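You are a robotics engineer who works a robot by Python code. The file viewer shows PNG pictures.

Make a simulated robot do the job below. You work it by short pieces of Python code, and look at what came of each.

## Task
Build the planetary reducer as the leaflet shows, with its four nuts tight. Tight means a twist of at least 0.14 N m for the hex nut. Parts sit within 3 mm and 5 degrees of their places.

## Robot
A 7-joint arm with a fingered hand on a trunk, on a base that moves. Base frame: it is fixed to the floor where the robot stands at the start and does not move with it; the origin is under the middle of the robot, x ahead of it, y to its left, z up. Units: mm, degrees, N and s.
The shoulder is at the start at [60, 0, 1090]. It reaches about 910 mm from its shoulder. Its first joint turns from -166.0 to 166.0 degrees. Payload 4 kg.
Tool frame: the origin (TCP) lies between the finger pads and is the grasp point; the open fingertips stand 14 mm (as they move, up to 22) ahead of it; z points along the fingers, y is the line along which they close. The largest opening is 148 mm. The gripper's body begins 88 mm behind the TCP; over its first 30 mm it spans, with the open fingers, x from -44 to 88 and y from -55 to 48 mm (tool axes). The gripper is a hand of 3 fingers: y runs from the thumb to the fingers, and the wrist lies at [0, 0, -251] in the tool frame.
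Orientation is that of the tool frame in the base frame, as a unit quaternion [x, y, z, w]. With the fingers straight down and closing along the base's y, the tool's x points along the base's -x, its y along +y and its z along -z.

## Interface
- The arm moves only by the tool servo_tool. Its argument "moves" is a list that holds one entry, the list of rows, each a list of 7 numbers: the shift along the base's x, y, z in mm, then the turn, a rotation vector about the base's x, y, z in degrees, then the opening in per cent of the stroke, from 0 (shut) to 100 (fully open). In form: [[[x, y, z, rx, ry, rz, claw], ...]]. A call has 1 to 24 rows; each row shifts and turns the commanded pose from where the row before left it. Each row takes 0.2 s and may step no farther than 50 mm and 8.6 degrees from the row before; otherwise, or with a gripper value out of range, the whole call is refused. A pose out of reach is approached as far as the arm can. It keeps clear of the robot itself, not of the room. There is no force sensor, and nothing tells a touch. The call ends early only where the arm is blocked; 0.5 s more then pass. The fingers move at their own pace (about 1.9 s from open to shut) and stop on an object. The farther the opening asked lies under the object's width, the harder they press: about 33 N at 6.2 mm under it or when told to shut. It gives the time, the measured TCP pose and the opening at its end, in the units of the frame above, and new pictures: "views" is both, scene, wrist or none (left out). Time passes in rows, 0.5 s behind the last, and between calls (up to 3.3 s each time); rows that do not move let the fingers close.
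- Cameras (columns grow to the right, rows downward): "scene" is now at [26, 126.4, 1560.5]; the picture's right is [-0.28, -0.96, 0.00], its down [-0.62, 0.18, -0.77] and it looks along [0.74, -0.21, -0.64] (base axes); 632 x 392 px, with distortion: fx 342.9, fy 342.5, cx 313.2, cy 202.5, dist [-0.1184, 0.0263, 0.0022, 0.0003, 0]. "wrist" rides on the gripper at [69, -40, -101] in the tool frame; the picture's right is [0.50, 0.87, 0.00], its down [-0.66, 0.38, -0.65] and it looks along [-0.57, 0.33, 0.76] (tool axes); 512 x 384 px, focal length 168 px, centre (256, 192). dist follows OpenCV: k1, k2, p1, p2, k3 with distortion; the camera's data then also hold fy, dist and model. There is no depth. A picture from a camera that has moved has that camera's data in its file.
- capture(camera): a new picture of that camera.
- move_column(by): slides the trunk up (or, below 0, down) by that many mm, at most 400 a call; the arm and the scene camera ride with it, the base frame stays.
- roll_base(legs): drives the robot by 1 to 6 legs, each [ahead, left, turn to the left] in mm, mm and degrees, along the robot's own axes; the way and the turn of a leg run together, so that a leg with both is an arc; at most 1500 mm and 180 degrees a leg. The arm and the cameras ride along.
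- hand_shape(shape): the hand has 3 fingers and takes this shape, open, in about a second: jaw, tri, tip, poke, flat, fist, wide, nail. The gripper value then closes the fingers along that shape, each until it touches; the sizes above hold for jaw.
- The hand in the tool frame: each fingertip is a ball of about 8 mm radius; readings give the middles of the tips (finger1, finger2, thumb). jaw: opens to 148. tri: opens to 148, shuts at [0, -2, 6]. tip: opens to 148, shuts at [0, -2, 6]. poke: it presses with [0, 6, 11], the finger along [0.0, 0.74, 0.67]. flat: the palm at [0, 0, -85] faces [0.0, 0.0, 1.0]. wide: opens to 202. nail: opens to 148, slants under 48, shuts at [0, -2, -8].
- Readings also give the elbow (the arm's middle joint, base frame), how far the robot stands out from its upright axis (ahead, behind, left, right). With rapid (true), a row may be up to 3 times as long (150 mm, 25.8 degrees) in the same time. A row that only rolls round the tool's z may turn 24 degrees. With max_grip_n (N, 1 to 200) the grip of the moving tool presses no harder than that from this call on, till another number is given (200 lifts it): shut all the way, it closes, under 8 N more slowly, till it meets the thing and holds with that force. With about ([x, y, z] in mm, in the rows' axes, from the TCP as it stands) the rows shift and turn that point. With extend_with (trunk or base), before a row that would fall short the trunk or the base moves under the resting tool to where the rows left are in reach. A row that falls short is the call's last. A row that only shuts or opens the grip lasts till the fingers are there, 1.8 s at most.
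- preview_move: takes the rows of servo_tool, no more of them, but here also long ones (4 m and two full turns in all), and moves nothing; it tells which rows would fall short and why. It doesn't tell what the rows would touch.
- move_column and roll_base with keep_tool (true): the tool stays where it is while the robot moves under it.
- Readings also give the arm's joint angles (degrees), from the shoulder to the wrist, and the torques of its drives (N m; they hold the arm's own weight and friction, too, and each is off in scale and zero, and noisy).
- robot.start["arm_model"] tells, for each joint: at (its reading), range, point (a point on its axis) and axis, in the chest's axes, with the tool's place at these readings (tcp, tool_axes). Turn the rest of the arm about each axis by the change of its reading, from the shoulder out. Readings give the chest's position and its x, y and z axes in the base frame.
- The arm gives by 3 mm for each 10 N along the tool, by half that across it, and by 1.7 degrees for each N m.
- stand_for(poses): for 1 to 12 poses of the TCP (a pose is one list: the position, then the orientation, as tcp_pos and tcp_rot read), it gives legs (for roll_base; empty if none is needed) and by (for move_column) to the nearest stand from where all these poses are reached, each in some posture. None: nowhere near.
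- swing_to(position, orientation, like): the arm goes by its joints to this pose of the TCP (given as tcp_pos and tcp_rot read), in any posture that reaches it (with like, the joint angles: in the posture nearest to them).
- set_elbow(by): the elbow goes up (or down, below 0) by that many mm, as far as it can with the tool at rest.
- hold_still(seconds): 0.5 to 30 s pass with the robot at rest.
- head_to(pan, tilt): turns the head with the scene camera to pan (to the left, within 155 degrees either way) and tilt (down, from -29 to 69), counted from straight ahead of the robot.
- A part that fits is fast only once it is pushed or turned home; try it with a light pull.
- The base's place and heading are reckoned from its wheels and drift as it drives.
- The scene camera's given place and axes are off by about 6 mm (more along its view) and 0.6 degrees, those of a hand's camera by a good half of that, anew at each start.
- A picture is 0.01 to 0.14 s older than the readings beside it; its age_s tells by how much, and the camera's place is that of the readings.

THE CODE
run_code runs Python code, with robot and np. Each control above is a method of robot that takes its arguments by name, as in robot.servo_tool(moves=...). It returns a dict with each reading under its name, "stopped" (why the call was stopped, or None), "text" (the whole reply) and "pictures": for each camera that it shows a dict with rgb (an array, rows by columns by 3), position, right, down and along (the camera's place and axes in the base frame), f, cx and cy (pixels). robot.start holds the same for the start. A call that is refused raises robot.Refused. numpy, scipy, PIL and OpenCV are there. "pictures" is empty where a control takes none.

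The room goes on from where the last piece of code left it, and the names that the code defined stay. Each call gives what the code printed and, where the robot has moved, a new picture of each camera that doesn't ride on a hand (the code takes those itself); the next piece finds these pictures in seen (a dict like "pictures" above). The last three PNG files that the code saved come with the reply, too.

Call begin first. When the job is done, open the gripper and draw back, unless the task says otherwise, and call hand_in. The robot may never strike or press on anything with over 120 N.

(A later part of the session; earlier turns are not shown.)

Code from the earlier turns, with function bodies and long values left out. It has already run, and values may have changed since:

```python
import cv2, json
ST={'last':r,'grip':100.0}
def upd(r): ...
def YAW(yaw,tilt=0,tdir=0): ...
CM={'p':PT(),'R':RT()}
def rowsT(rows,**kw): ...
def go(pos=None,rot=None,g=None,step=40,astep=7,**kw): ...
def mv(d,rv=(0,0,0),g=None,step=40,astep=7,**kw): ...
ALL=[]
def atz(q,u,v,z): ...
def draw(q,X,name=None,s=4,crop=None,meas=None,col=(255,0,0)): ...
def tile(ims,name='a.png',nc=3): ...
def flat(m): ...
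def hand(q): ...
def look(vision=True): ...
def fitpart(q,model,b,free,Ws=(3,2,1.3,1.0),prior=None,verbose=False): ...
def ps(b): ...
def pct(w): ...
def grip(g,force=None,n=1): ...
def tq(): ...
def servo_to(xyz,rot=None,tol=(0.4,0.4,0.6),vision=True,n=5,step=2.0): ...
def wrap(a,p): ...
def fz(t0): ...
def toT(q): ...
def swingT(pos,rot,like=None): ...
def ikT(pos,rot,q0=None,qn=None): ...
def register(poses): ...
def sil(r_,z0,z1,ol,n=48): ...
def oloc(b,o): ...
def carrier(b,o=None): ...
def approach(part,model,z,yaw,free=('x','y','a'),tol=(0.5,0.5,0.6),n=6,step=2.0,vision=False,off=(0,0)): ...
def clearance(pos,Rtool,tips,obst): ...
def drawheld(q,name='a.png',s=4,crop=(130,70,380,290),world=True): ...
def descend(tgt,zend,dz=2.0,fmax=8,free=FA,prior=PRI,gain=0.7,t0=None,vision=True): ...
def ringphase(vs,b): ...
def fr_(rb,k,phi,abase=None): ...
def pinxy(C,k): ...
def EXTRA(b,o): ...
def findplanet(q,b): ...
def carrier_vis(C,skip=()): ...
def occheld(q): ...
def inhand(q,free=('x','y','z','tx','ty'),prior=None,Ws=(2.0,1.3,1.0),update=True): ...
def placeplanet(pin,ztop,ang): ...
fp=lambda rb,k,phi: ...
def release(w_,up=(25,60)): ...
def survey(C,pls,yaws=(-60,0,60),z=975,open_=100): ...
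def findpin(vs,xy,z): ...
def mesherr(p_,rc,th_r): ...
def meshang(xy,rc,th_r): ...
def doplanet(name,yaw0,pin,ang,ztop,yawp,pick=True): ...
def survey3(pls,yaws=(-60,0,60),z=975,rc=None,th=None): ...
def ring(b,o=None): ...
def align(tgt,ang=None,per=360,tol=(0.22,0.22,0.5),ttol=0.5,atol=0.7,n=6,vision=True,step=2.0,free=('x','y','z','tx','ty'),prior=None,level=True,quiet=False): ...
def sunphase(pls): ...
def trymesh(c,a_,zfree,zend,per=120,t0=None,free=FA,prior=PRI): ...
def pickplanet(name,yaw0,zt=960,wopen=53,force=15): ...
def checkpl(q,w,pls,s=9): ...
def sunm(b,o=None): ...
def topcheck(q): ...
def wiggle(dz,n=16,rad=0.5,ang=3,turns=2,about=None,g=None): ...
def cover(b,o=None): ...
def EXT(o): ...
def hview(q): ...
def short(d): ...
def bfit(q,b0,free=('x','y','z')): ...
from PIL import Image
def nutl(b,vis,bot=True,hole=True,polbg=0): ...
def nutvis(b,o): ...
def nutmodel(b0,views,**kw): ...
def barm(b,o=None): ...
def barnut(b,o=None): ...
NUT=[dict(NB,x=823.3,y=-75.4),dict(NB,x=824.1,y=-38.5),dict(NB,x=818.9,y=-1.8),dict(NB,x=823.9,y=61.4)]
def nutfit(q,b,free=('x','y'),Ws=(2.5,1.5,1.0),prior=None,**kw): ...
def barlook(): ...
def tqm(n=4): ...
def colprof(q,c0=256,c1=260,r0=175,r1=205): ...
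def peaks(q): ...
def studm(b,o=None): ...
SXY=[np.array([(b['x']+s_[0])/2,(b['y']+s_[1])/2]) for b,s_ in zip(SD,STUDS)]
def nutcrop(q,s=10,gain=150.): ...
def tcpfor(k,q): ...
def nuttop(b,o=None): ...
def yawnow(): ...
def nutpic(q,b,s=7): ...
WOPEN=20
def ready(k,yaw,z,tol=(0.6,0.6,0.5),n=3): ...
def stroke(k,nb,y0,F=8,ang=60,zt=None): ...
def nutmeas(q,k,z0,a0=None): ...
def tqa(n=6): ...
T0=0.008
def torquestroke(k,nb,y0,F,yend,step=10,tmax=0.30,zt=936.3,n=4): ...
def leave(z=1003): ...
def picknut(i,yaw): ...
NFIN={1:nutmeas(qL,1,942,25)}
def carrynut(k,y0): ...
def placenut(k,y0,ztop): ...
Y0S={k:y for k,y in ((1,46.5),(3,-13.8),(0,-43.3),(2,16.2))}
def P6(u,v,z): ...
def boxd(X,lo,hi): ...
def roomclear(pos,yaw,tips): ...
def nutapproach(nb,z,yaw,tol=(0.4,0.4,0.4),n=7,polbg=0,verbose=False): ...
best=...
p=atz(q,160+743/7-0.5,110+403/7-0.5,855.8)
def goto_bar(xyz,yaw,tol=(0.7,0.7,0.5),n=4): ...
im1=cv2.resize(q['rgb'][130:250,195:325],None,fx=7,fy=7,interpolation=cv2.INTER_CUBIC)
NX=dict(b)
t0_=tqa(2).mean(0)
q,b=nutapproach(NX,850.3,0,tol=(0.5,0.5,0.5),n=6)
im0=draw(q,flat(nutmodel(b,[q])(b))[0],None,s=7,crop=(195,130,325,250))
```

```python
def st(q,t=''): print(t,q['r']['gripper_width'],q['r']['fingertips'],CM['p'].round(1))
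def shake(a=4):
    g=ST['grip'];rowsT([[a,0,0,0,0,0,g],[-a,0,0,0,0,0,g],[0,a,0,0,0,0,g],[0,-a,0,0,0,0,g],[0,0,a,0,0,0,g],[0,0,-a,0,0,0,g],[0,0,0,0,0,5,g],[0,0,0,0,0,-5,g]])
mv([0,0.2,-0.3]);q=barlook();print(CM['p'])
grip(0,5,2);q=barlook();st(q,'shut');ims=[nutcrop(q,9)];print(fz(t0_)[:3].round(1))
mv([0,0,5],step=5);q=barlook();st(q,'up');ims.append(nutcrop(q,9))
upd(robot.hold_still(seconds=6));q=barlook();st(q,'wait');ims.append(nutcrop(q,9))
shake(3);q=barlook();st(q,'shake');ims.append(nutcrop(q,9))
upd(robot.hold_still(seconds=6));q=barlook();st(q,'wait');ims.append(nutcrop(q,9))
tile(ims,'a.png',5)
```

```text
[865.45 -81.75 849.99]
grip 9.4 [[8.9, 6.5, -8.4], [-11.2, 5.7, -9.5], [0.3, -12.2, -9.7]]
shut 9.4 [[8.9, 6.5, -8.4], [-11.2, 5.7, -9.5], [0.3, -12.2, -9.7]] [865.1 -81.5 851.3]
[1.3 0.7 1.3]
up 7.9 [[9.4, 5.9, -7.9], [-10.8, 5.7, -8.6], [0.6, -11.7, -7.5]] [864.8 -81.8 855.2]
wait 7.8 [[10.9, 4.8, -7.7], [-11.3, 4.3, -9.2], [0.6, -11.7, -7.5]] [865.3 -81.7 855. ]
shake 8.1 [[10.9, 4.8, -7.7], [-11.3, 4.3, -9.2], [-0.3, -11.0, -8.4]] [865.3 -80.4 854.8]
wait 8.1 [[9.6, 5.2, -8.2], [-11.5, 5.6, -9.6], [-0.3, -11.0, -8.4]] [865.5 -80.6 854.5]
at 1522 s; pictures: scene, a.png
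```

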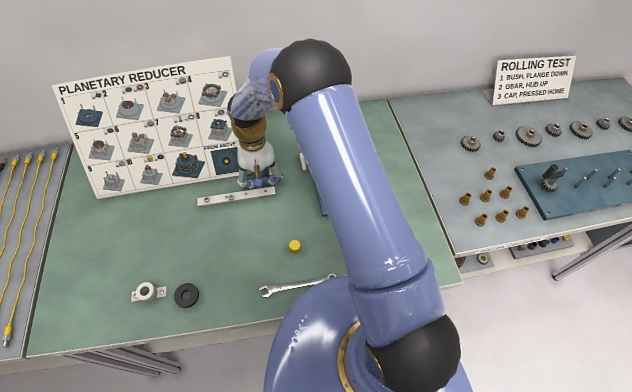

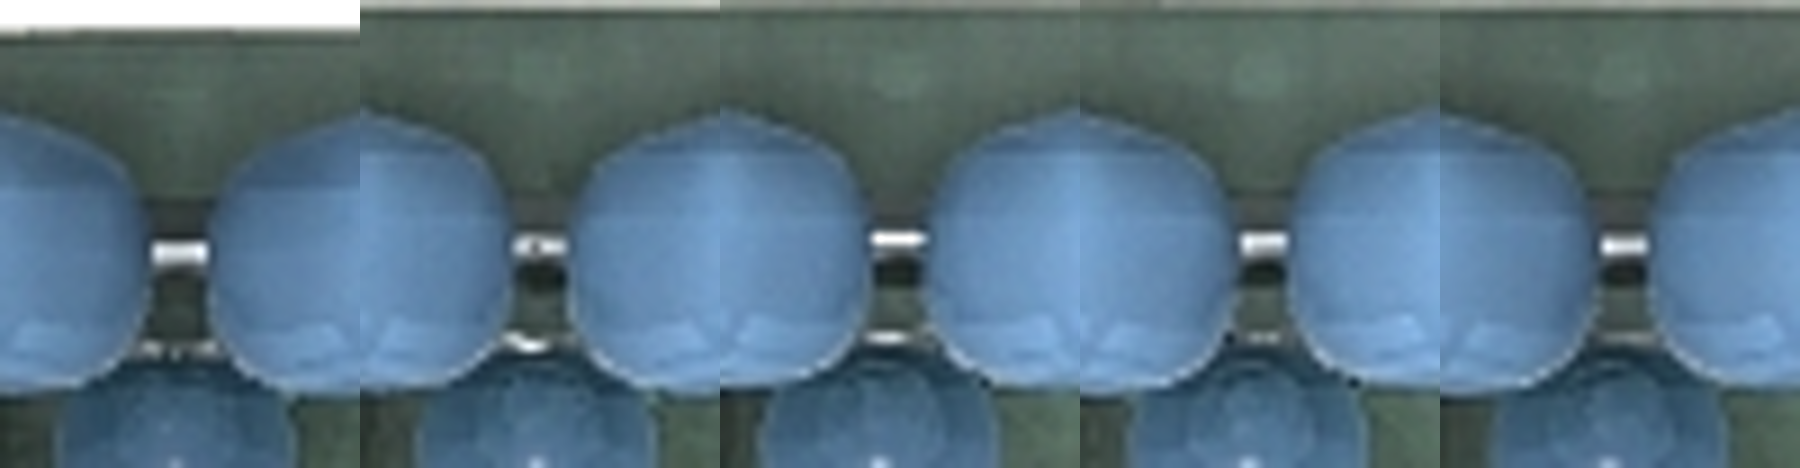

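```python
def held(t=''):
    w=ST['last']['gripper_width'];print(t,w,CM['p'].round(0))
    if w<6: raise RuntimeError('nut lost')
def smooth(pos,yaw,vmax=12,amax=3):
    "straight move with gentle start and stop"
    d=np.array(pos,float)-CM['p'];rv=(YAW(yaw)*CM['R'].inv()).as_rotvec(degrees=True)
    n=int(max(4,np.ceil(np.linalg.norm(d)/vmax*1.5),np.ceil(np.linalg.norm(rv)/6*1.5)))
    t=np.linspace(0,1,n+1);s_=np.diff(3*t**2-2*t**3)
    return rowsT([list(d*x)+list(rv*x)+[ST['grip']] for x in s_])
def carrynut(k,y0):
    p=CM['p'].copy();yw=yawnow()
    smooth([p[0],p[1],885],yw,6);held('up')
    smooth([825,-160,890],yw,12);held('out')
    smooth([825,-165,1000],yw,14);held('high')
    smooth([*SXY[k],1000],y0,14);held('over')
    smooth([*SXY[k],970],y0,8);held('down');q=look()
    q=servo_to([*SXY[k],958],YAW(y0),tol=(0.6,0.6,1.2),n=2);held();print(CM['p'],q['sd'],q['D']);return q
q=carrynut(3,Y0S[3])
Image.fromarray(nutcrop(q,14)).save('b.png')
```

```text
up 8.0 [865. -81. 885.]
out 8.4 [ 825. -160.  890.]
high 8.1 [ 825. -165. 1000.]
over 8.3 [ 867. -348. 1000.]
down 8.2 [ 867. -348.  970.]
 8.2 [ 865. -347.  958.]
[ 865.04 -347.48  958.36] [0.09 0.07 0.11 0.04 0.05 0.04] [ 0.71 -0.44  0.52 -0.04 -0.01 -0.01]
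at 1538 s; pictures: scene, b.png
```

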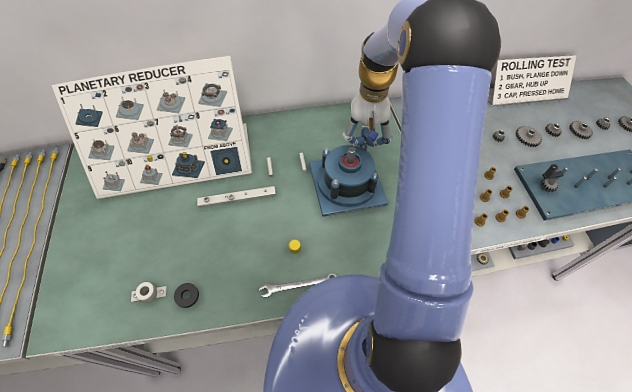

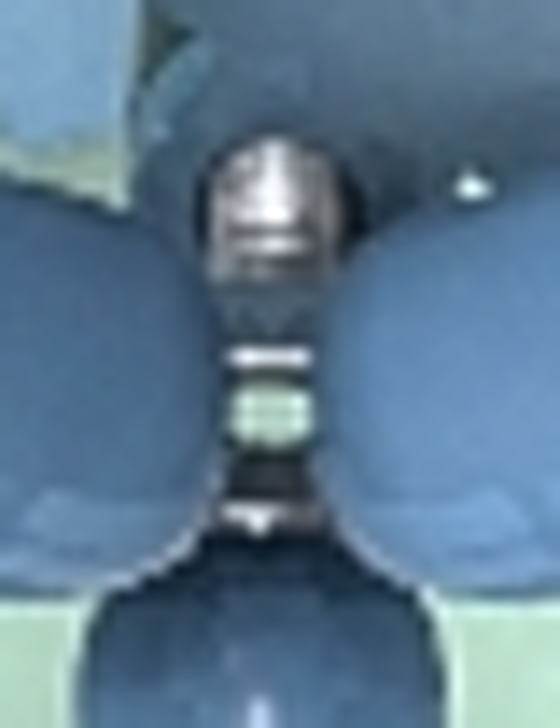

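```python
OFF=np.array([-0.3,0.1,0])
q,t0_=placenut(3,Y0S[3],3.2)
```

```text
[ 867.24 -347.86  951.64] [ 866.81 -348.15]
[-1.06  0.33] nut top ~954.8 [ 1.5 -0.4 -0.6] 7.6
[ 0.53 -0.7 ] nut top ~953.7 [ 1.   0.8 -1.3] 7.3
[-0.35  0.54] nut top ~952.0 [ 1.  -0.2 -0.3] 7.3
[-0.23  0.51] nut top ~950.7 [ 1.3 -0.  -0.8] 7.3
[ 0.3 -0.3] nut top ~950.5 [-0.1  0.6 -0.2] 6.7
[0.48 0.44] nut top ~948.8 [ 1.1 -0.2 -0.2] 7.9
[0.02 0.59] nut top ~948.3 [-0.7  0.1 -0.5] 7.9
[0.02 0.55] nut top ~948.0 [2.1 1.9 2.2] 8.1
[0.27 0.46] nut top ~947.7 [0.9 2.5 2.4] 8.3
[0.18 0.31] nut top ~947.4 [-0.5  2.4  4.1] 9.0
at 1550 s; pictures: scene, b.png
```

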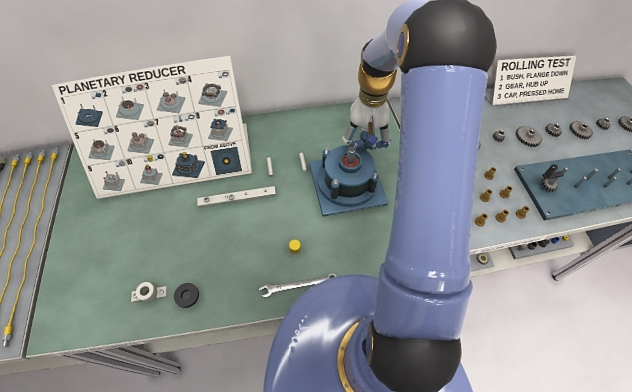

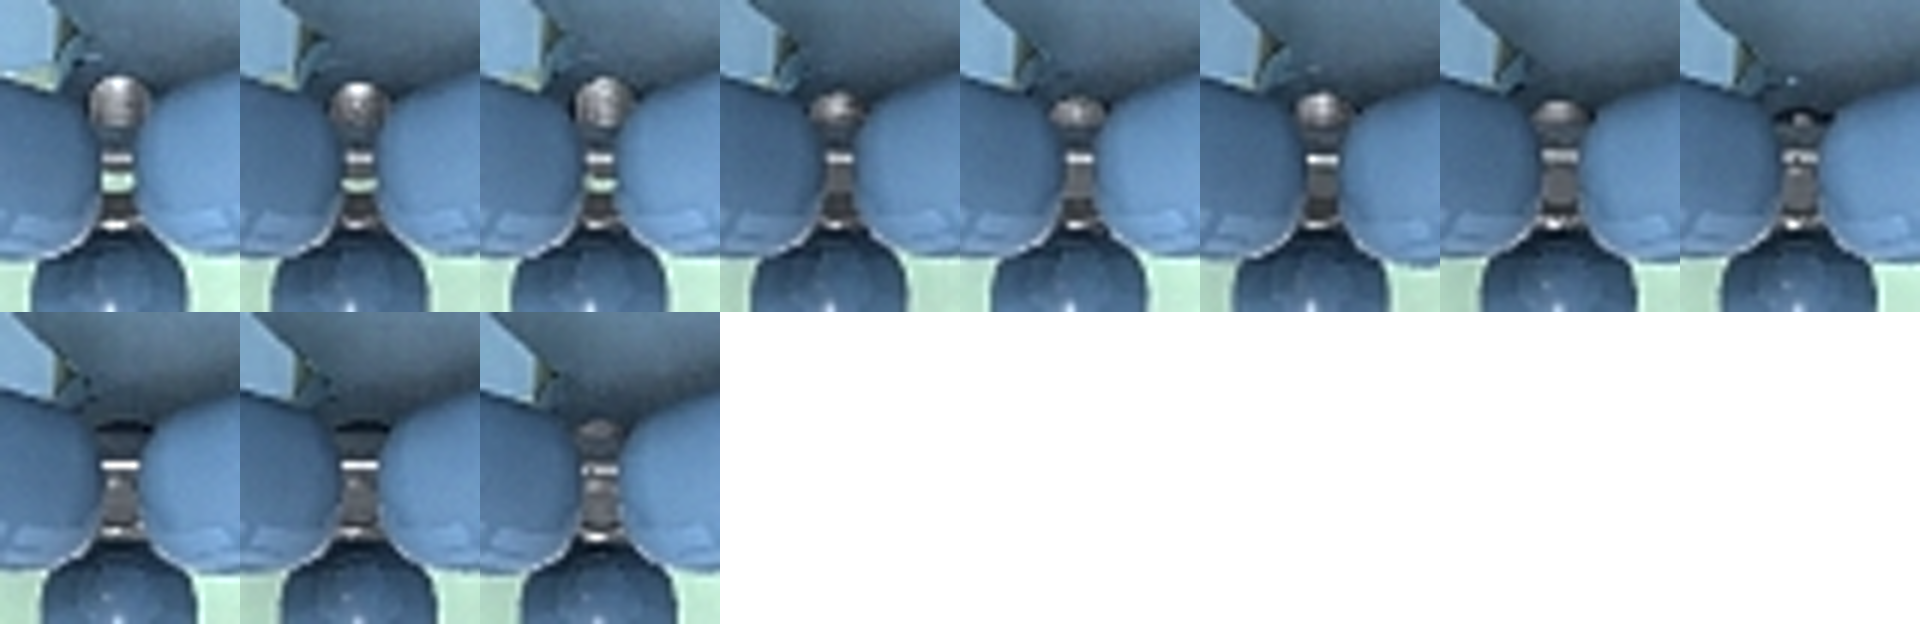

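```python
def firstturn(k):
    mv([0,0,-0.2],[0,0,-60],astep=8)
    grip(pct(22),200,2);q=look();nb=nutmeas(q,k,947);print('first',ps(nb),nb['sc'],CM['p'].round(1));rowsT([[0,0,0,0,0,0,pct(WOPEN)]]);return nb,q
def stroke2(k,nb,y0,F=8,ang=60):
    z=max(936.5,nb['z']-10)
    q,e=ready(k,y0,z,tol=(0.8,0.8,0.7),n=2)
    rowsT([[0,0,0,0,0,0,0]]*2,max_grip_n=F)
    r=mv([0,0,0],[0,0,-ang],astep=10);t7=tq()[6]-T0;w2=r['gripper_width']
    rowsT([[0,0,0,0,0,0,pct(WOPEN)]],max_grip_n=200)
    q2=look();nb2=nutmeas(q2,k,nb['z']-0.2,(nb['a']-ang,nb['a']-ang+20,nb['a']-ang+40))
    print('e',e.round(1),'z %.2f turned %.0f sc %.0f w %.1f T7 %.2f'%(nb2['z'],nb['a']-nb2['a'],nb2['sc'],w2,t7))
    return nb2,q2,t7
def rundown(k,nb,n):
    ims=[]
    for i in range(n):
        a0=nb['a'];nb,q2,t7=stroke2(k,nb,Y0S[k]);ims.append(nutpic(q2,nb,5))
        if (abs(a0-nb['a']-60)>14 and nb['z']<943.2) or (t7>0.1 and nb['z']<943.2): print('stalled');break
    tile(ims,'a.png',8);return nb
nb,q=firstturn(3);Image.fromarray(nutpic(q,nb,10)).save('b.png')
nb=rundown(3,nb,12)
```

```text
grip 20.8 [[17.4, 10.1, -7.9], [-16.3, 9.4, -8.2], [0.0, -19.5, -7.6]]
first xyz 866.54 -347.99 945.91 tilt 0.00 0.00 a 12.76 12.273382712350067 [ 866.6 -349.   941.5]
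e [ 0.5 -0.5 -0.1] z 946.17 turned 47 sc 13 w 8.9 T7 -0.02
e [-0.7  0.4 -0.1] z 946.27 turned 65 sc 11 w 6.3 T7 -0.01
e [-0.4 -0.8  0.2] z 945.82 turned 57 sc 14 w 10.1 T7 -0.02
e [ 0.1 -0.3 -0.3] z 945.60 turned 62 sc 13 w 9.6 T7 0.06
e [-0.4 -0.5 -0.3] z 945.86 turned 45 sc 13 w 11.2 T7 -0.02
e [-0.6  0.1  0.1] z 945.27 turned 19 sc 15 w 9.6 T7 -0.02
e [ 0.3 -0.4 -0.6] z 945.07 turned 58 sc 13 w 10.4 T7 0.03
e [ 0.8 -0.2  0.7] z 945.00 turned 51 sc 13 w 8.2 T7 0.01
e [ 0.1  0.2 -0.5] z 944.74 turned 15 sc 11 w 10.5 T7 -0.01
e [-0.4  0.   0. ] z 944.10 turned 61 sc 9 w 9.8 T7 -0.01
e [ 0.1 -0.4  0.2] z 943.50 turned 57 sc 8 w 6.5 T7 -0.03
e [-0.2  0.4  0.1] z 943.94 turned 44 sc 8 w 7.2 T7 0.00
at 1634 s; pictures: scene, b.png, a.png
```

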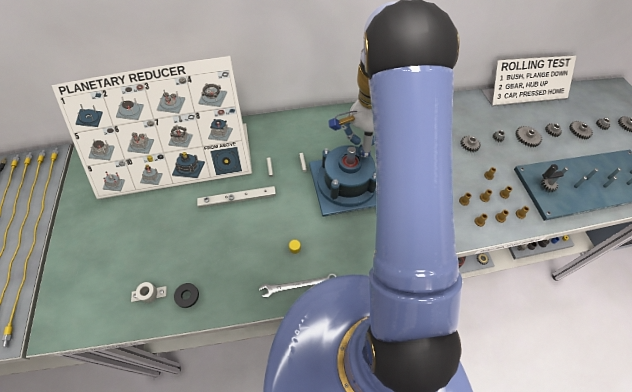

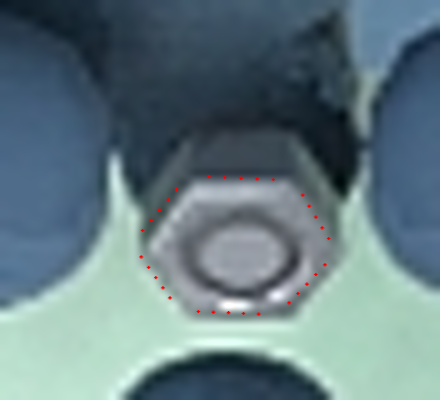

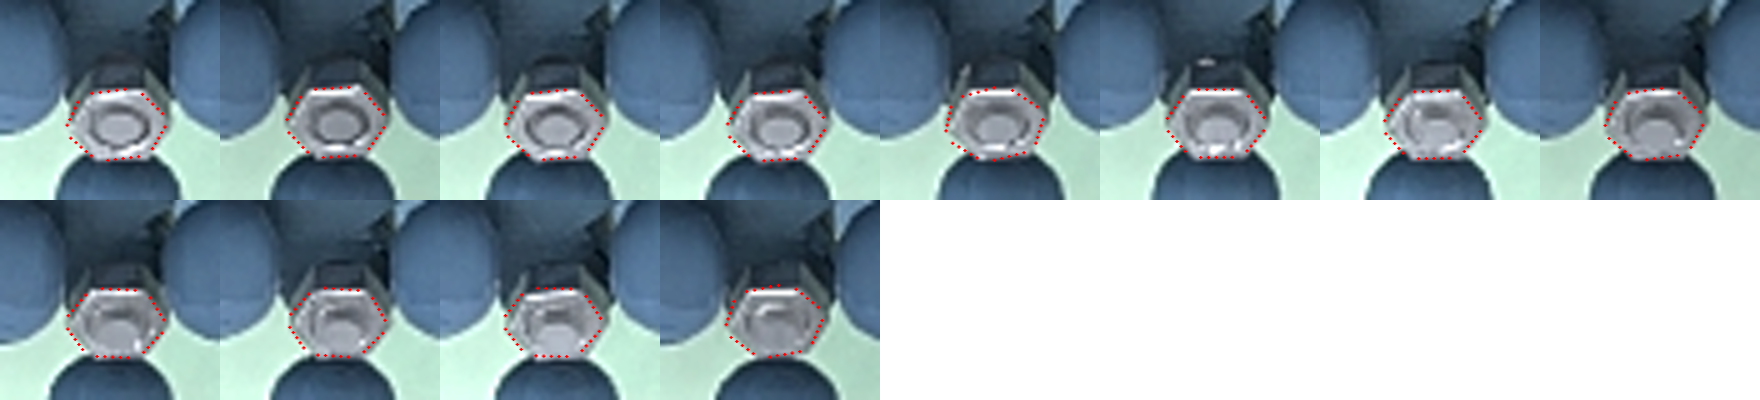

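```python
def nutmeas(q,k,z0,a0=None):
    "height and angle of the nut on stud k"
    best=None;m0=q.get('mask');q['mask']=np.zeros(q['rgb'].shape[:2],np.uint8) if q['r']['gripper_width']>17 else m0
    q['occ']=[(SXY[k][0],SXY[k][1],4.3,z0+0.3,947.8)] if z0<945 else None
    for a_ in (a0 if isinstance(a0,(tuple,list)) else (a0,) if a0 is not None else (0,15,30,45)):
        b=dict(x=SXY[k][0],y=SXY[k][1],z=z0,a=float(a_),af=13.1,h=6.2,rh=4.3)
        b=fitpart(q,nutmodel(b,[q],hole=False),b,['x','y','z','a'],Ws=(1.8,1.3,1.0),prior={'x':0.12,'y':0.12,'a':30})
        r,w,_=q['_r'];sc=(w/(1+(r/0.35)**2)).sum()
        if best is None or sc>best[0]: best=(sc,b)
    q['mask']=m0;q['occ']=None
    if m0 is None: del q['mask']
    best[1]['sc']=best[0];return best[1]
def qyaw(q): Rh=hand(q)[1];return np.degrees(np.arctan2(Rh[1,0],Rh[0,0]))
qq=[q_ for q_ in ALL if q_['cam']=='wrist' and q_['r']['clock']>1552 and abs(qyaw(q_)+73.8)<3]
z=947;ims=[]
for q_ in qq:
    b=nutmeas(q_,3,z);z=b['z'];print(round(q_['r']['clock']),'z %.2f a %.1f sc %.0f'%(b['z'],wrap(b['a']+30-qyaw(q_),60),b['sc']),round(b['x']-SXY[3][0],2),round(b['y']-SXY[3][1],2));ims.append(nutpic(q_,b,6))
tile(ims,'a.png',7);nb=b
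```

```text
1554 z 946.68 a 1.4 sc 25 0.23 0.08
1560 z 946.38 a 1.1 sc 23 0.23 0.07
1567 z 946.31 a 6.4 sc 27 0.2 0.07
1573 z 946.10 a 5.8 sc 30 0.21 0.07
1580 z 945.86 a 0.8 sc 23 0.19 0.06
1587 z 945.69 a 9.1 sc 20 0.23 0.07
1593 z 945.39 a 2.0 sc 28 0.16 0.06
1600 z 945.26 a -0.5 sc 24 0.21 0.07
1606 z 945.23 a 6.6 sc 28 0.18 0.06
1613 z 944.99 a 0.6 sc 27 0.17 0.05
1619 z 944.57 a 0.4 sc 18 0.22 0.07
1626 z 943.89 a 12.6 sc 14 0.19 0.06
1634 z 944.32 a 2.0 sc 19 0.22 0.07
at 1634 s; pictures: a.png
```

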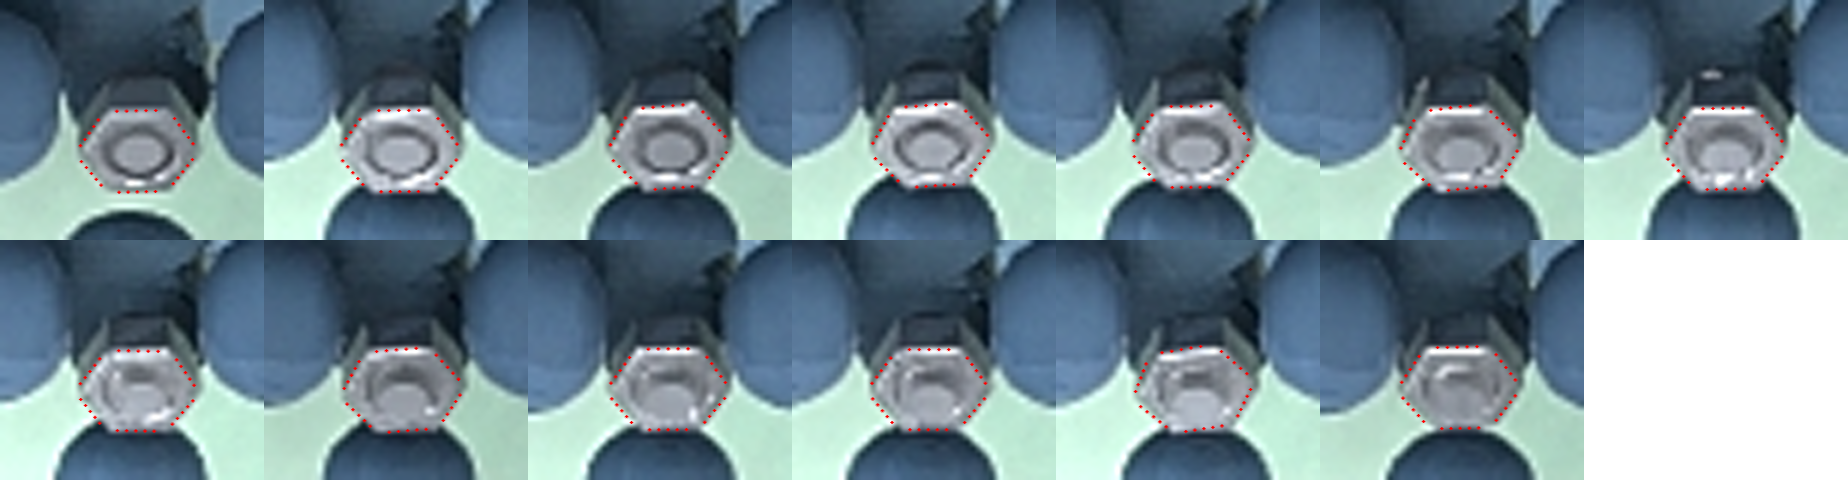

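```python
def stroke2(k,z,y0,F=8,ang=60):
    q,e=ready(k,y0,max(936.5,z-10),tol=(0.8,0.8,0.7),n=2)
    rowsT([[0,0,0,0,0,0,0]]*2,max_grip_n=F)
    r=mv([0,0,0],[0,0,-ang],astep=10);t7=tq()[6]-T0;w2=r['gripper_width']
    rowsT([[0,0,0,0,0,0,pct(WOPEN)]],max_grip_n=200)
    q2=look();yw=qyaw(q2);nb2=nutmeas(q2,k,max(z-0.2,941.9),(yw+30,yw+45,yw+60,yw+75));lag=wrap(nb2['a']+30-yw,60)
    print('e',e.round(1),'z %.2f lag %.0f sc %.0f w %.1f T7 %.2f'%(nb2['z'],lag,nb2['sc'],w2,t7))
    return nb2,q2,t7,lag
def rundown(k,z,n):
    ims=[]
    for i in range(n):
        nb,q2,t7,lag=stroke2(k,z,Y0S[k]);ims.append(nutpic(q2,nb,5));z=0.6*(z-0.208)+0.4*nb['z']
        if z<942.7 and (abs(lag)>14 or t7>0.1): print('stalled');break
    tile(ims,'a.png',8);return nb,z
SXY[3]=SXY[3]+[0.15,0.05]
nb,zn=rundown(3,944.2,14)
```

```text
e [-0.6  0.6 -0.1] z 943.86 lag -1 sc 25 w 10.0 T7 0.00
e [-0.4 -0.6 -0.1] z 943.29 lag -3 sc 16 w 8.8 T7 -0.05
e [-0.9  0.2  0.4] z 943.84 lag -2 sc 22 w 7.4 T7 0.03
e [-0.3 -0.1 -0.1] z 942.83 lag 12 sc 15 w 9.1 T7 -0.01
e [0.2 0.2 0.9] z 942.95 lag -1 sc 17 w 6.9 T7 -0.01
e [ 0.2  0.7 -0.6] z 942.66 lag -0 sc 16 w 9.1 T7 0.00
e [-0.1 -0.4  0.3] z 942.77 lag -2 sc 18 w 7.3 T7 -0.02
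e [0.3 0.8 0.9] z 941.86 lag 9 sc 16 w 5.5 T7 0.03
e [-0.4 -0.2 -0.2] z 942.75 lag -0 sc 17 w 8.5 T7 0.06
e [-0.9 -0.2  0.4] z 942.09 lag -0 sc 26 w 8.6 T7 0.05
e [-0.5  0.3 -0.1] z 941.62 lag 0 sc 16 w 8.8 T7 0.04
e [-0.2  0.  -0.5] z 942.15 lag -0 sc 25 w 4.9 T7 -0.03
e [-0.5 -0.6 -0.6] z 941.54 lag 9 sc 15 w 9.0 T7 0.06
e [ 0.1 -0.5  0.2] z 942.33 lag -1 sc 18 w 6.6 T7 0.06
at 1729 s; pictures: scene, a.png
```

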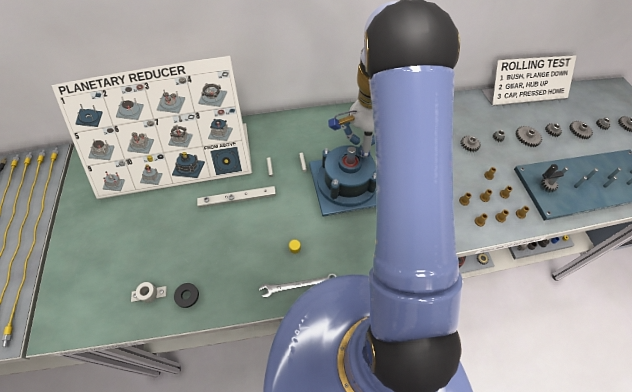

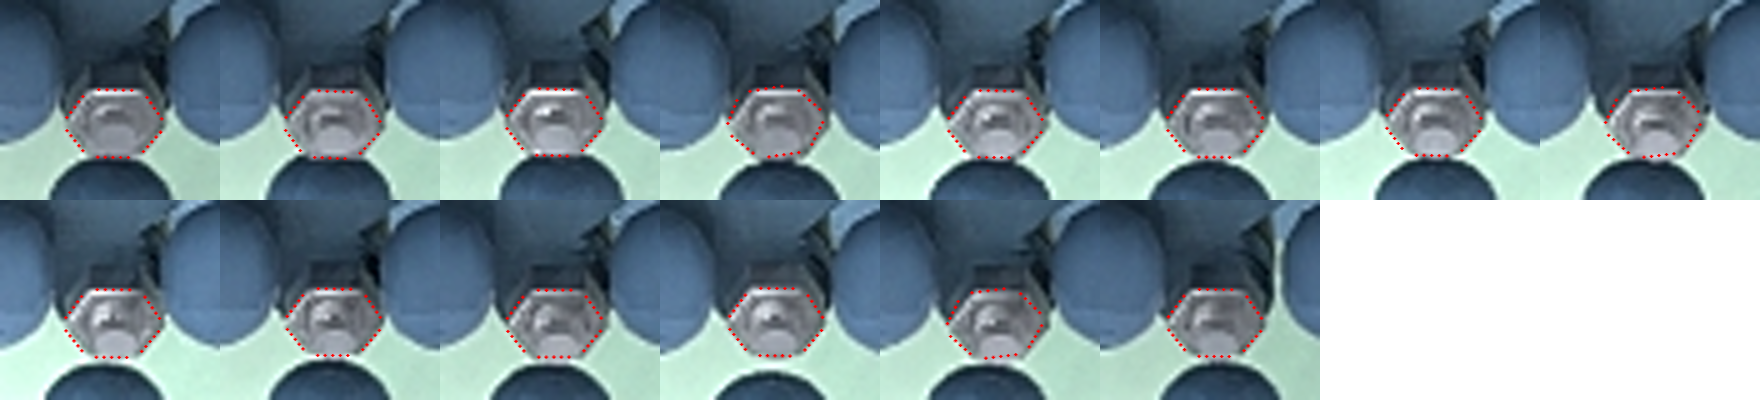

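```python
def torquestroke(k,y0,F,ang,step=10,tmax=0.30,zt=936.2,n=3,pre=0):
    q,e=ready(k,y0,zt,tol=(0.5,0.5,0.4));n0=nutmeas(q,k,942);T=tqa(3);t0=T.mean(0);print('e',e.round(1),'z %.2f flats at hand %+.1f'%(n0['z'],wrap(n0['a']+30-y0,60)),'sc %.0f'%n0['sc'],'open T7 %.3f'%(t0[6]-T0))
    r=grip(0,F,2);T=tqa(2);print(' closed T7 %.3f'%(T[:,6].mean()-T0),'F',fz(t0)[:3].round(0))
    y=y0;tmx=0;yend=y0-ang
    while y>yend+0.5:
        d=min(step,y-yend);r=mv([0,0,0],[0,0,-d],astep=5);y-=d
        T=np.vstack([tqa(n-1),r['joint torques']]);t7=T[:,6].mean()-T0;tips=np.array(ST['last']['fingertips']);tmx=max(tmx,t7)
        print(' yaw %.0f T7 %.3f w %.1f'%(y,t7,r['gripper_width']),'F',fz(t0)[:3].round(0),'r',np.hypot(tips[:,0],tips[:,1]).round(0),'z',tips[:,2])
        if t7>tmax or (tmx>0.17 and t7<0.7*tmx): break
    qd_=look()
    rowsT([[0,0,0,0,0,0,pct(WOPEN)]],max_grip_n=200)
    q2=look();d=y0-y;n1=nutmeas(q2,k,942);print(' hand turned',d,'nut turned %.1f (mod 60)'%((n0['a']-n1['a']+10)%60-10),'z %.2f flats at %.1f'%(n1['z'],(n1['a']+30)%60),'sc %.0f'%n1['sc'])
    tile([nutpic(q,n0,10),nutpic(qd_,n1,10),nutpic(q2,n1,10)],'a.png',3)
    return n1,tmx
n1,tm=torquestroke(3,Y0S[3],15,60)
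```

```text
e [-0.1  0.2  0.3] z 942.05 flats at hand +1.9 sc 24 open T7 0.009
grip 9.5 [[9.7, 6.1, -9.7], [-10.0, 5.9, -8.3], [0.5, -11.8, -9.4]]
 closed T7 0.032 F [0. 0. 2.]
 yaw -24 T7 0.169 w 8.8 F [3. 1. 3.] r [12. 11. 12.] z [-8.3 -8.7 -9.4]
 yaw -34 T7 0.169 w 9.0 F [1. 3. 3.] r [13. 12. 12.] z [-7.9 -8.6 -9.4]
 yaw -44 T7 0.125 w 9.3 F [3. 1. 1.] r [13. 13. 13.] z [-8.1 -8.  -9.2]
 yaw -54 T7 0.049 w 9.7 F [2. 4. 4.] r [13. 12. 13.] z [-8.3 -7.9 -9.2]
 yaw -64 T7 0.009 w 9.9 F [0. 2. 3.] r [13. 11. 12.] z [-9.1 -9.5 -9.4]
 yaw -74 T7 0.029 w 10.0 F [3. 2. 4.] r [13. 11. 12.] z [-9.1 -9.5 -9.4]
 hand turned 60.0 nut turned 2.8 (mod 60) z 942.39 flats at 45.3 sc 20
at 1749 s; pictures: scene, a.png
```

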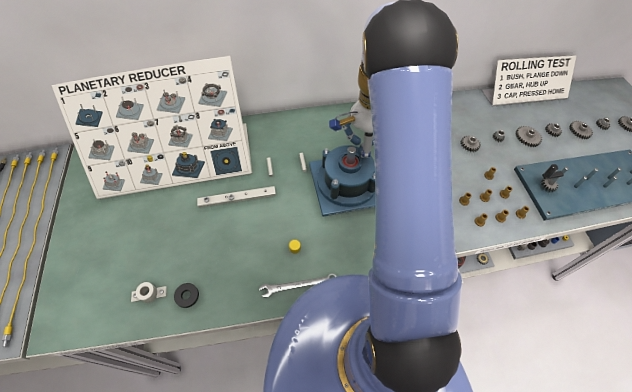

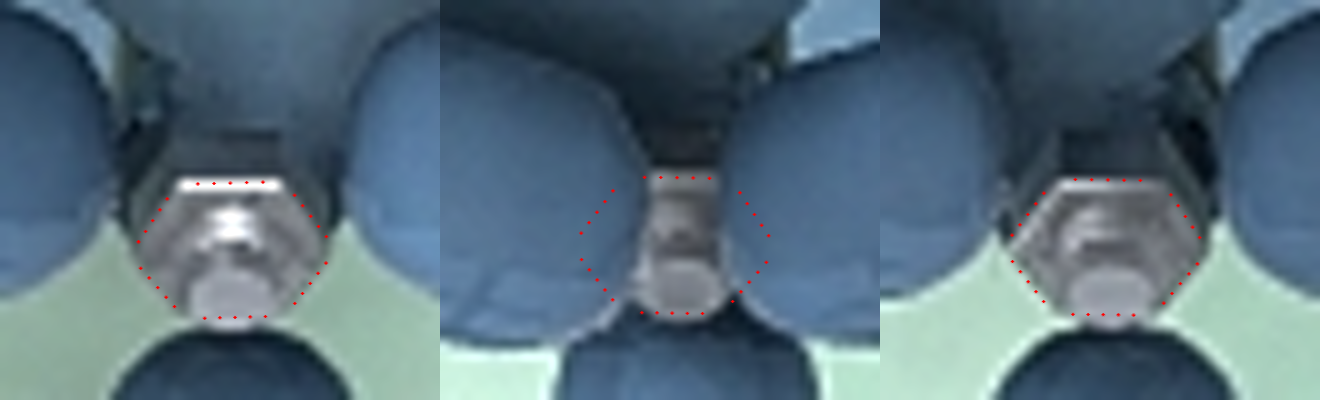

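```python
n1,tm=torquestroke(3,Y0S[3]-3,200,24,step=4,tmax=0.36,zt=936.0)
```

```text
e [-0.1 -0.2 -0.1] z 942.62 flats at hand +3.7 sc 22 open T7 0.009
grip 5.3 [[10.3, 5.9, -6.2], [-10.2, 6.3, -8.2], [-0.7, -10.7, -7.5]]
 closed T7 0.272 F [-1. -2.  3.]
 yaw -21 T7 0.335 w 4.9 F [ 0. -3.  1.] r [12. 13. 11.] z [-6.8 -6.7 -7.5]
 yaw -25 T7 0.375 w 5.0 F [-1. -3.  1.] r [12. 12. 11.] z [-7.1 -7.2 -7.5]
 hand turned 8.0 nut turned -0.9 (mod 60) z 942.61 flats at 47.9 sc 23
at 1761 s; pictures: scene, a.png
```

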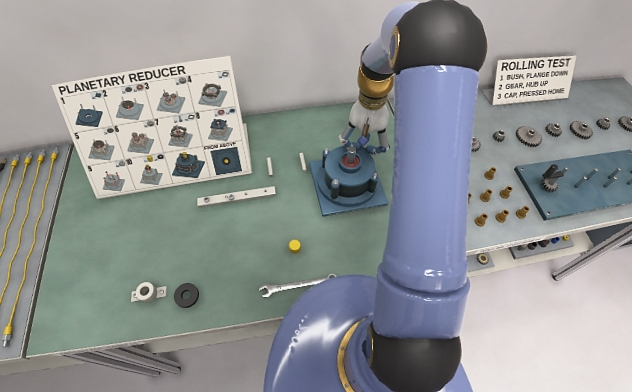

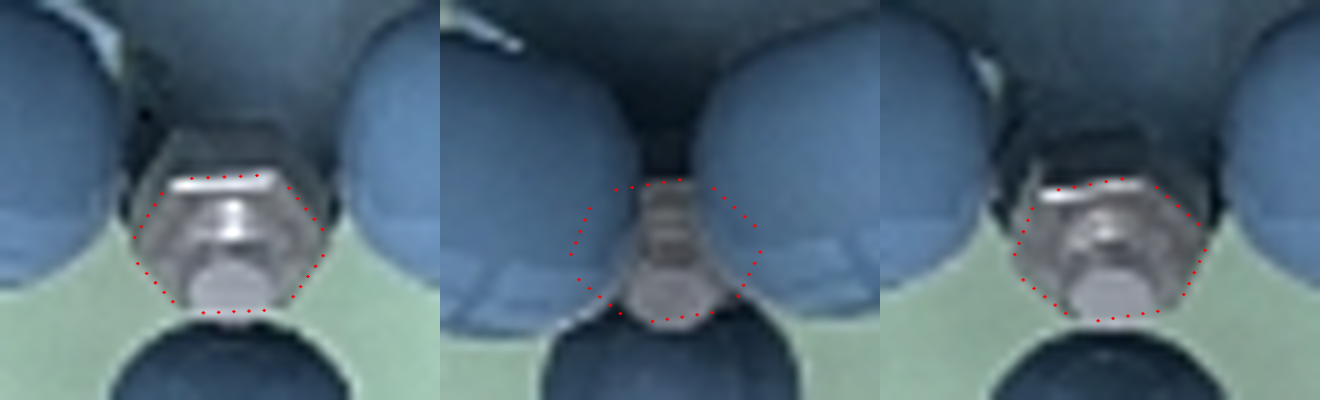

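```python
def picknut(nb,yaw,zs=861.1):
    go([nb['x']-10,min(nb['y'],-130),1003],YAW(yaw),step=30,astep=8)
    go([nb['x'],nb['y'],920],YAW(yaw),step=25)
    go([nb['x'],nb['y'],878],YAW(yaw),step=12)
    q,b=nutapproach(nb,873,yaw,tol=(0.7,0.7,1),n=3,polbg=1)
    t0=tqa(2).mean(0)
    q,b=nutapproach(nb,zs+0.9,yaw,tol=(0.5,0.5,0.3),n=8,polbg=1);print(CM['p'],fz(t0)[:3].round(1))
    Image.fromarray(draw(q,flat(nutmodel(b,[q])(b))[0],None,s=7,crop=(195,130,325,250))).save('b.png')
    return q,t0
def shutnut(t0):
    grip(0,5,2);q=barlook();st(q,'shut');ims=[nutcrop(q,9)];print(fz(t0)[:3].round(1))
    mv([0,0,5],step=5);q=barlook();st(q,'up');ims.append(nutcrop(q,9))
    upd(robot.hold_still(seconds=5));q=barlook();st(q,'wait');ims.append(nutcrop(q,9))
    mv([0,0,4],step=2);shake(2.5);q=barlook();st(q,'shake');ims.append(nutcrop(q,9))
    upd(robot.hold_still(seconds=4));q=barlook();st(q,'wait');ims.append(nutcrop(q,9))
    tile(ims,'a.png',5);return q
qL=leave();NFIN[3]=nutmeas(qL,3,942);print(ps(NFIN[3]))
q,t0_=picknut(NUT[2],24)
```

```text
xyz 866.71 -347.89 942.62 tilt 0.00 0.00 a 19.17
   2 [ 0.26 -0.54 -0.07] [ 0.19 -0.07  0.41] nut 819.21 -1.33
   3 [-0.17  0.05  0.2 ] [-0.27  0.01 -0.16] nut 819.38 -1.19
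[819.54  -1.24 861.8 ] [ 0.7  0.7 -0.6]
at 1774 s; pictures: scene, b.png
```

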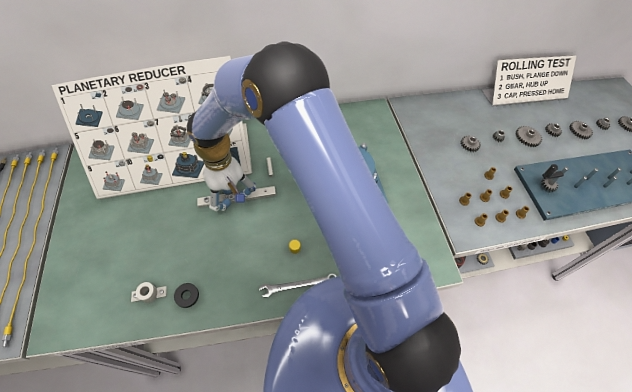

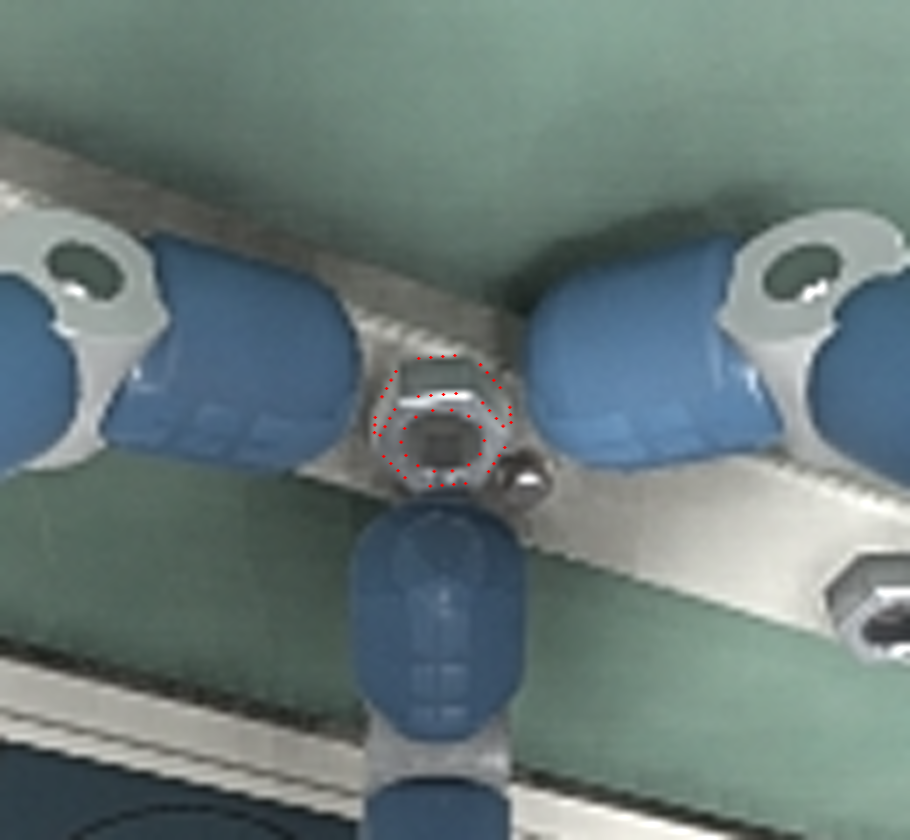

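```python
q=shutnut(t0_)
```

```text
grip 10.0 [[10.0, 6.6, -8.6], [-10.9, 5.7, -8.8], [-0.5, -11.9, -9.7]]
shut 10.0 [[10.0, 6.6, -8.6], [-10.9, 5.7, -8.8], [-0.5, -11.9, -9.7]] [819.5  -1.  862.8]
[0.9 0.4 2.2]
up 8.6 [[9.1, 5.5, -7.4], [-10.9, 5.7, -8.8], [-0.1, -12.0, -8.3]] [819.3  -2.4 866.4]
wait 8.5 [[9.1, 5.5, -7.4], [-10.9, 5.7, -8.8], [-0.1, -12.0, -8.3]] [819.5  -2.1 866.5]
shake 8.5 [[9.7, 6.0, -7.1], [-11.3, 5.9, -8.5], [-0.2, -12.4, -8.8]] [819.8  -2.  870.6]
wait 8.4 [[10.1, 5.1, -8.3], [-11.2, 5.1, -9.1], [0.5, -12.6, -8.4]] [819.8  -2.  870.5]
at 1787 s; pictures: scene, a.png
```

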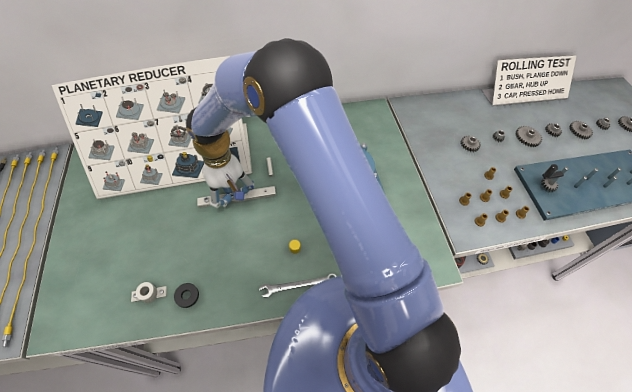

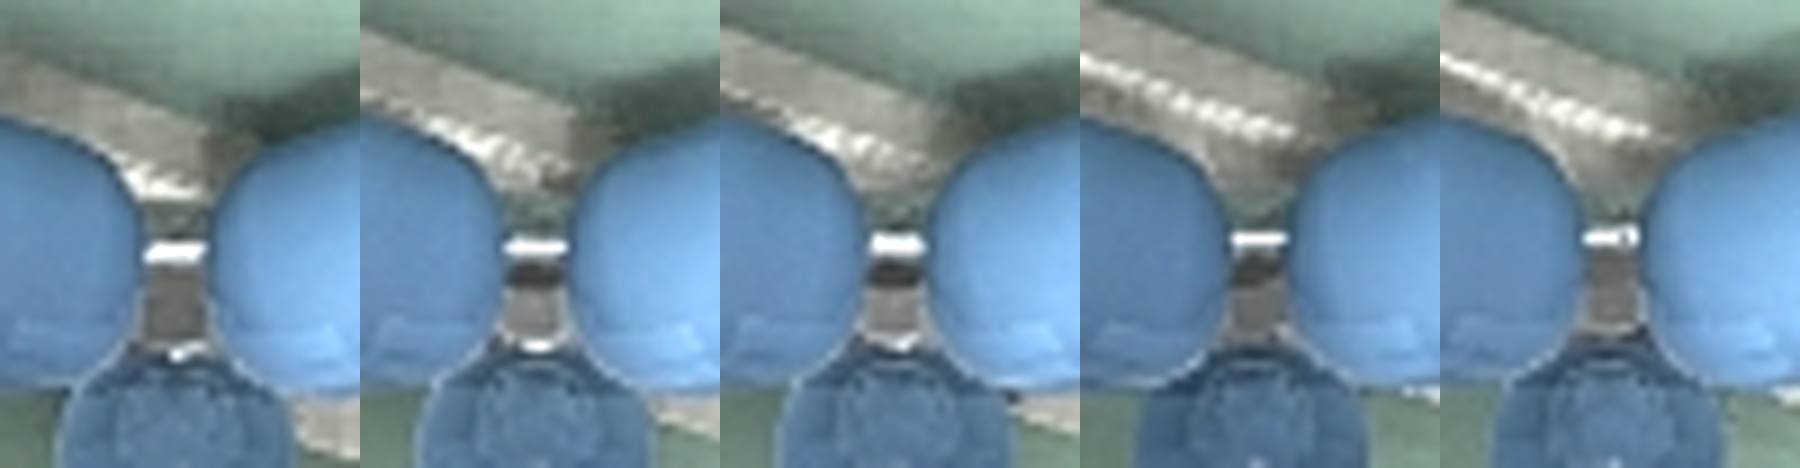

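```python
q=carrynut(0,Y0S[0])
Image.fromarray(nutcrop(q,12)).save('a.png')
q,t0_=placenut(0,Y0S[0],3.2)
```

```text
up 8.2 [820.  -2. 885.]
out 8.9 [ 825. -160.  890.]
high 8.8 [ 825. -165. 1000.]
over 8.6 [ 864. -252. 1000.]
down 8.6 [ 864. -252.  970.]
 8.6 [ 863. -251.  957.]
[ 862.78 -251.2   957.1 ] [0.09 0.1  0.14 0.04 0.05 0.04] [ 0.31  0.13 -0.35 -0.01  0.    0.02]
[ 864.85 -252.12  952.11] [ 864.29 -251.93]
[ 1.42 -1.07] nut top ~954.7 [ 0.6 -0.4 -0. ] 8.5
[ 0.24 -0.3 ] nut top ~954.0 [ 1.8 -0.3  0.1] 8.5
[ 0.16 -1.07] nut top ~953.4 [-0.2 -1.2  1.7] 8.0
[-0.17  0.5 ] nut top ~952.2 [0.4 0.  0.3] 8.6
[0.27 0.21] nut top ~950.8 [0.4 0.1 0.7] 8.5
[-0.65  0.05] nut top ~950.4 [-0.4 -0.4  0.9] 7.9
[0.87 0.58] nut top ~949.8 [-0.  -0.2 -0.1] 8.0
[0.19 0.68] nut top ~948.3 [ 0.3 -0.7  0.5] 8.1
[0.23 0.2 ] nut top ~947.8 [-0.9  0.3  3.5] 8.1
at 1815 s; pictures: scene, a.png, b.png
```

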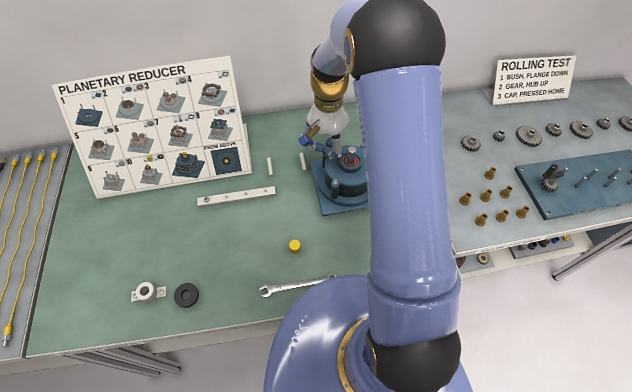

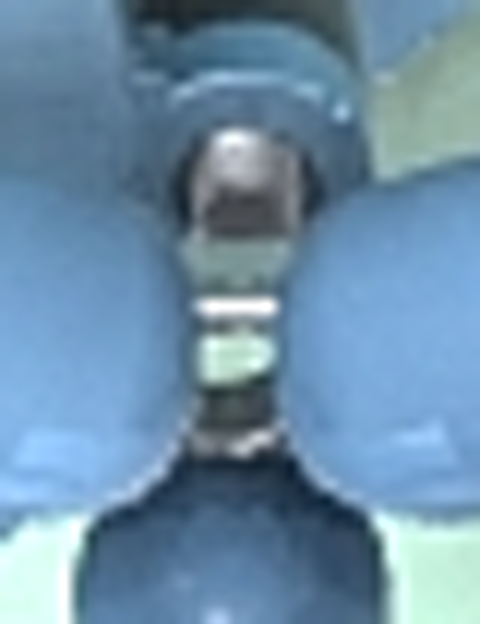

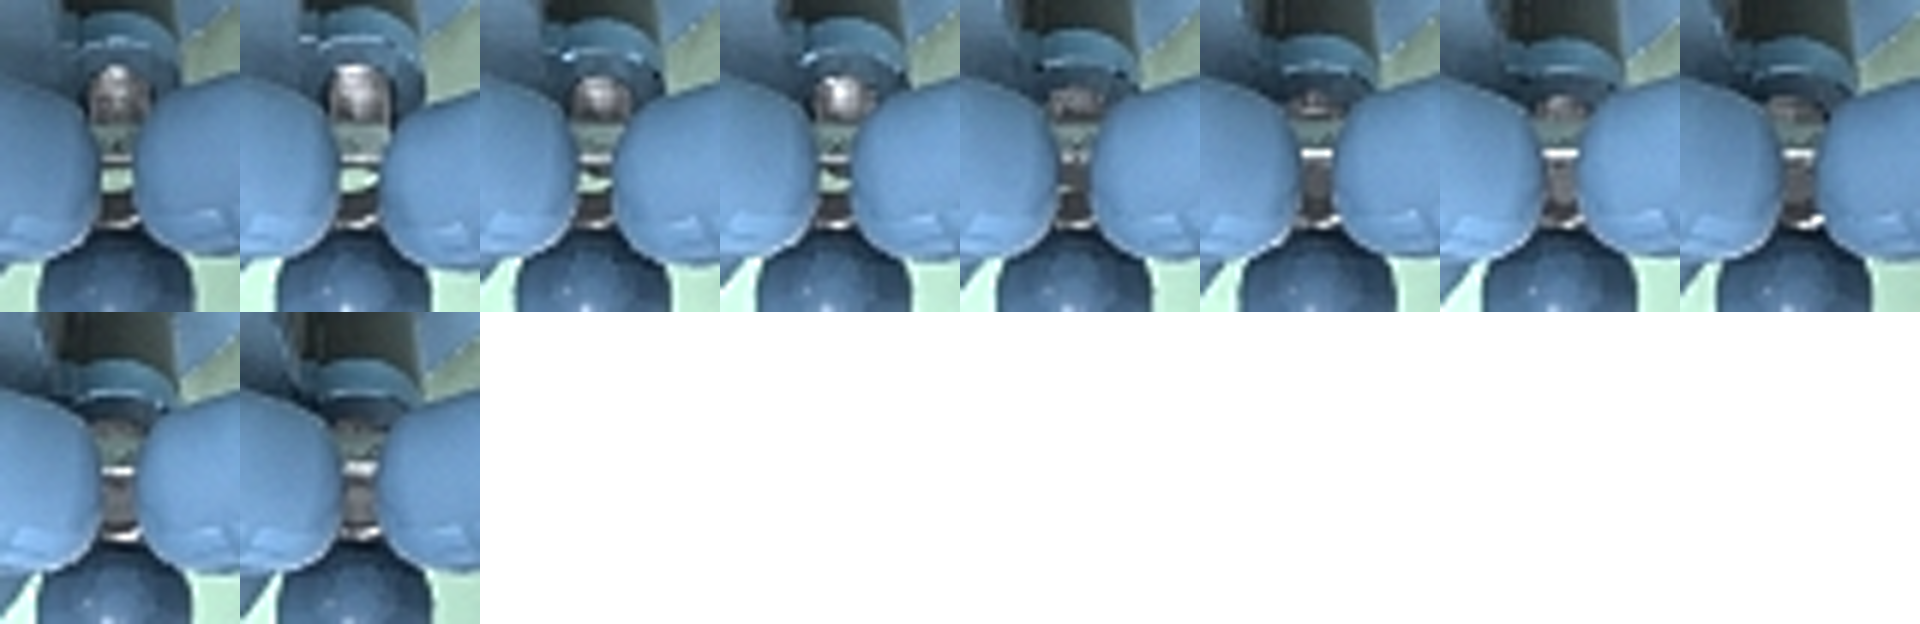

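```python
mv([0,0,-0.4]);nb,q=firstturn(0);Image.fromarray(nutpic(q,nb,10)).save('b.png')
assert 946<nb['z']<948.2
nb,zn=rundown(0,nb['z'],13)
```

```text
grip 21.0 [[16.3, 8.7, -7.9], [-16.4, 10.4, -7.6], [0.3, -19.0, -8.2]]
first xyz 864.17 -251.67 946.84 tilt 0.00 0.00 a -12.40 31.854147081722264 [ 863.2 -252.1  942.4]
e [-0.2  0.5 -0.6] z 946.45 lag 3 sc 26 w 9.2 T7 -0.01
e [-0.4  0.2 -0.6] z 946.48 lag 4 sc 30 w 9.1 T7 -0.01
e [0.2 0.6 0.4] z 945.95 lag 5 sc 29 w 10.7 T7 0.01
e [-0.2 -0.3 -0.6] z 945.97 lag 7 sc 28 w 9.4 T7 0.02
e [-0.7 -0.2  0.5] z 945.59 lag 6 sc 30 w 8.6 T7 -0.06
e [-0.2  0.2 -0.5] z 945.31 lag 4 sc 28 w 10.0 T7 0.00
e [ 0.2  0.3 -0.1] z 945.14 lag 4 sc 24 w 10.5 T7 -0.03
e [-0.6 -0.   0.5] z 945.04 lag 2 sc 23 w 8.9 T7 0.00
e [ 0.4 -0.2 -0.2] z 944.92 lag 6 sc 27 w 9.1 T7 -0.03
e [-0.1 -0.4 -0.4] z 944.53 lag 4 sc 28 w 8.5 T7 0.05
e [-0.4 -0.2 -0.7] z 944.38 lag 4 sc 24 w 9.3 T7 -0.02
e [-0.4 -0.4 -0. ] z 944.21 lag 6 sc 24 w 9.6 T7 -0.05
e [-0.1  0.  -1. ] z 943.91 lag -2 sc 22 w 9.2 T7 -0.02
at 1907 s; pictures: scene, b.png, a.png
```

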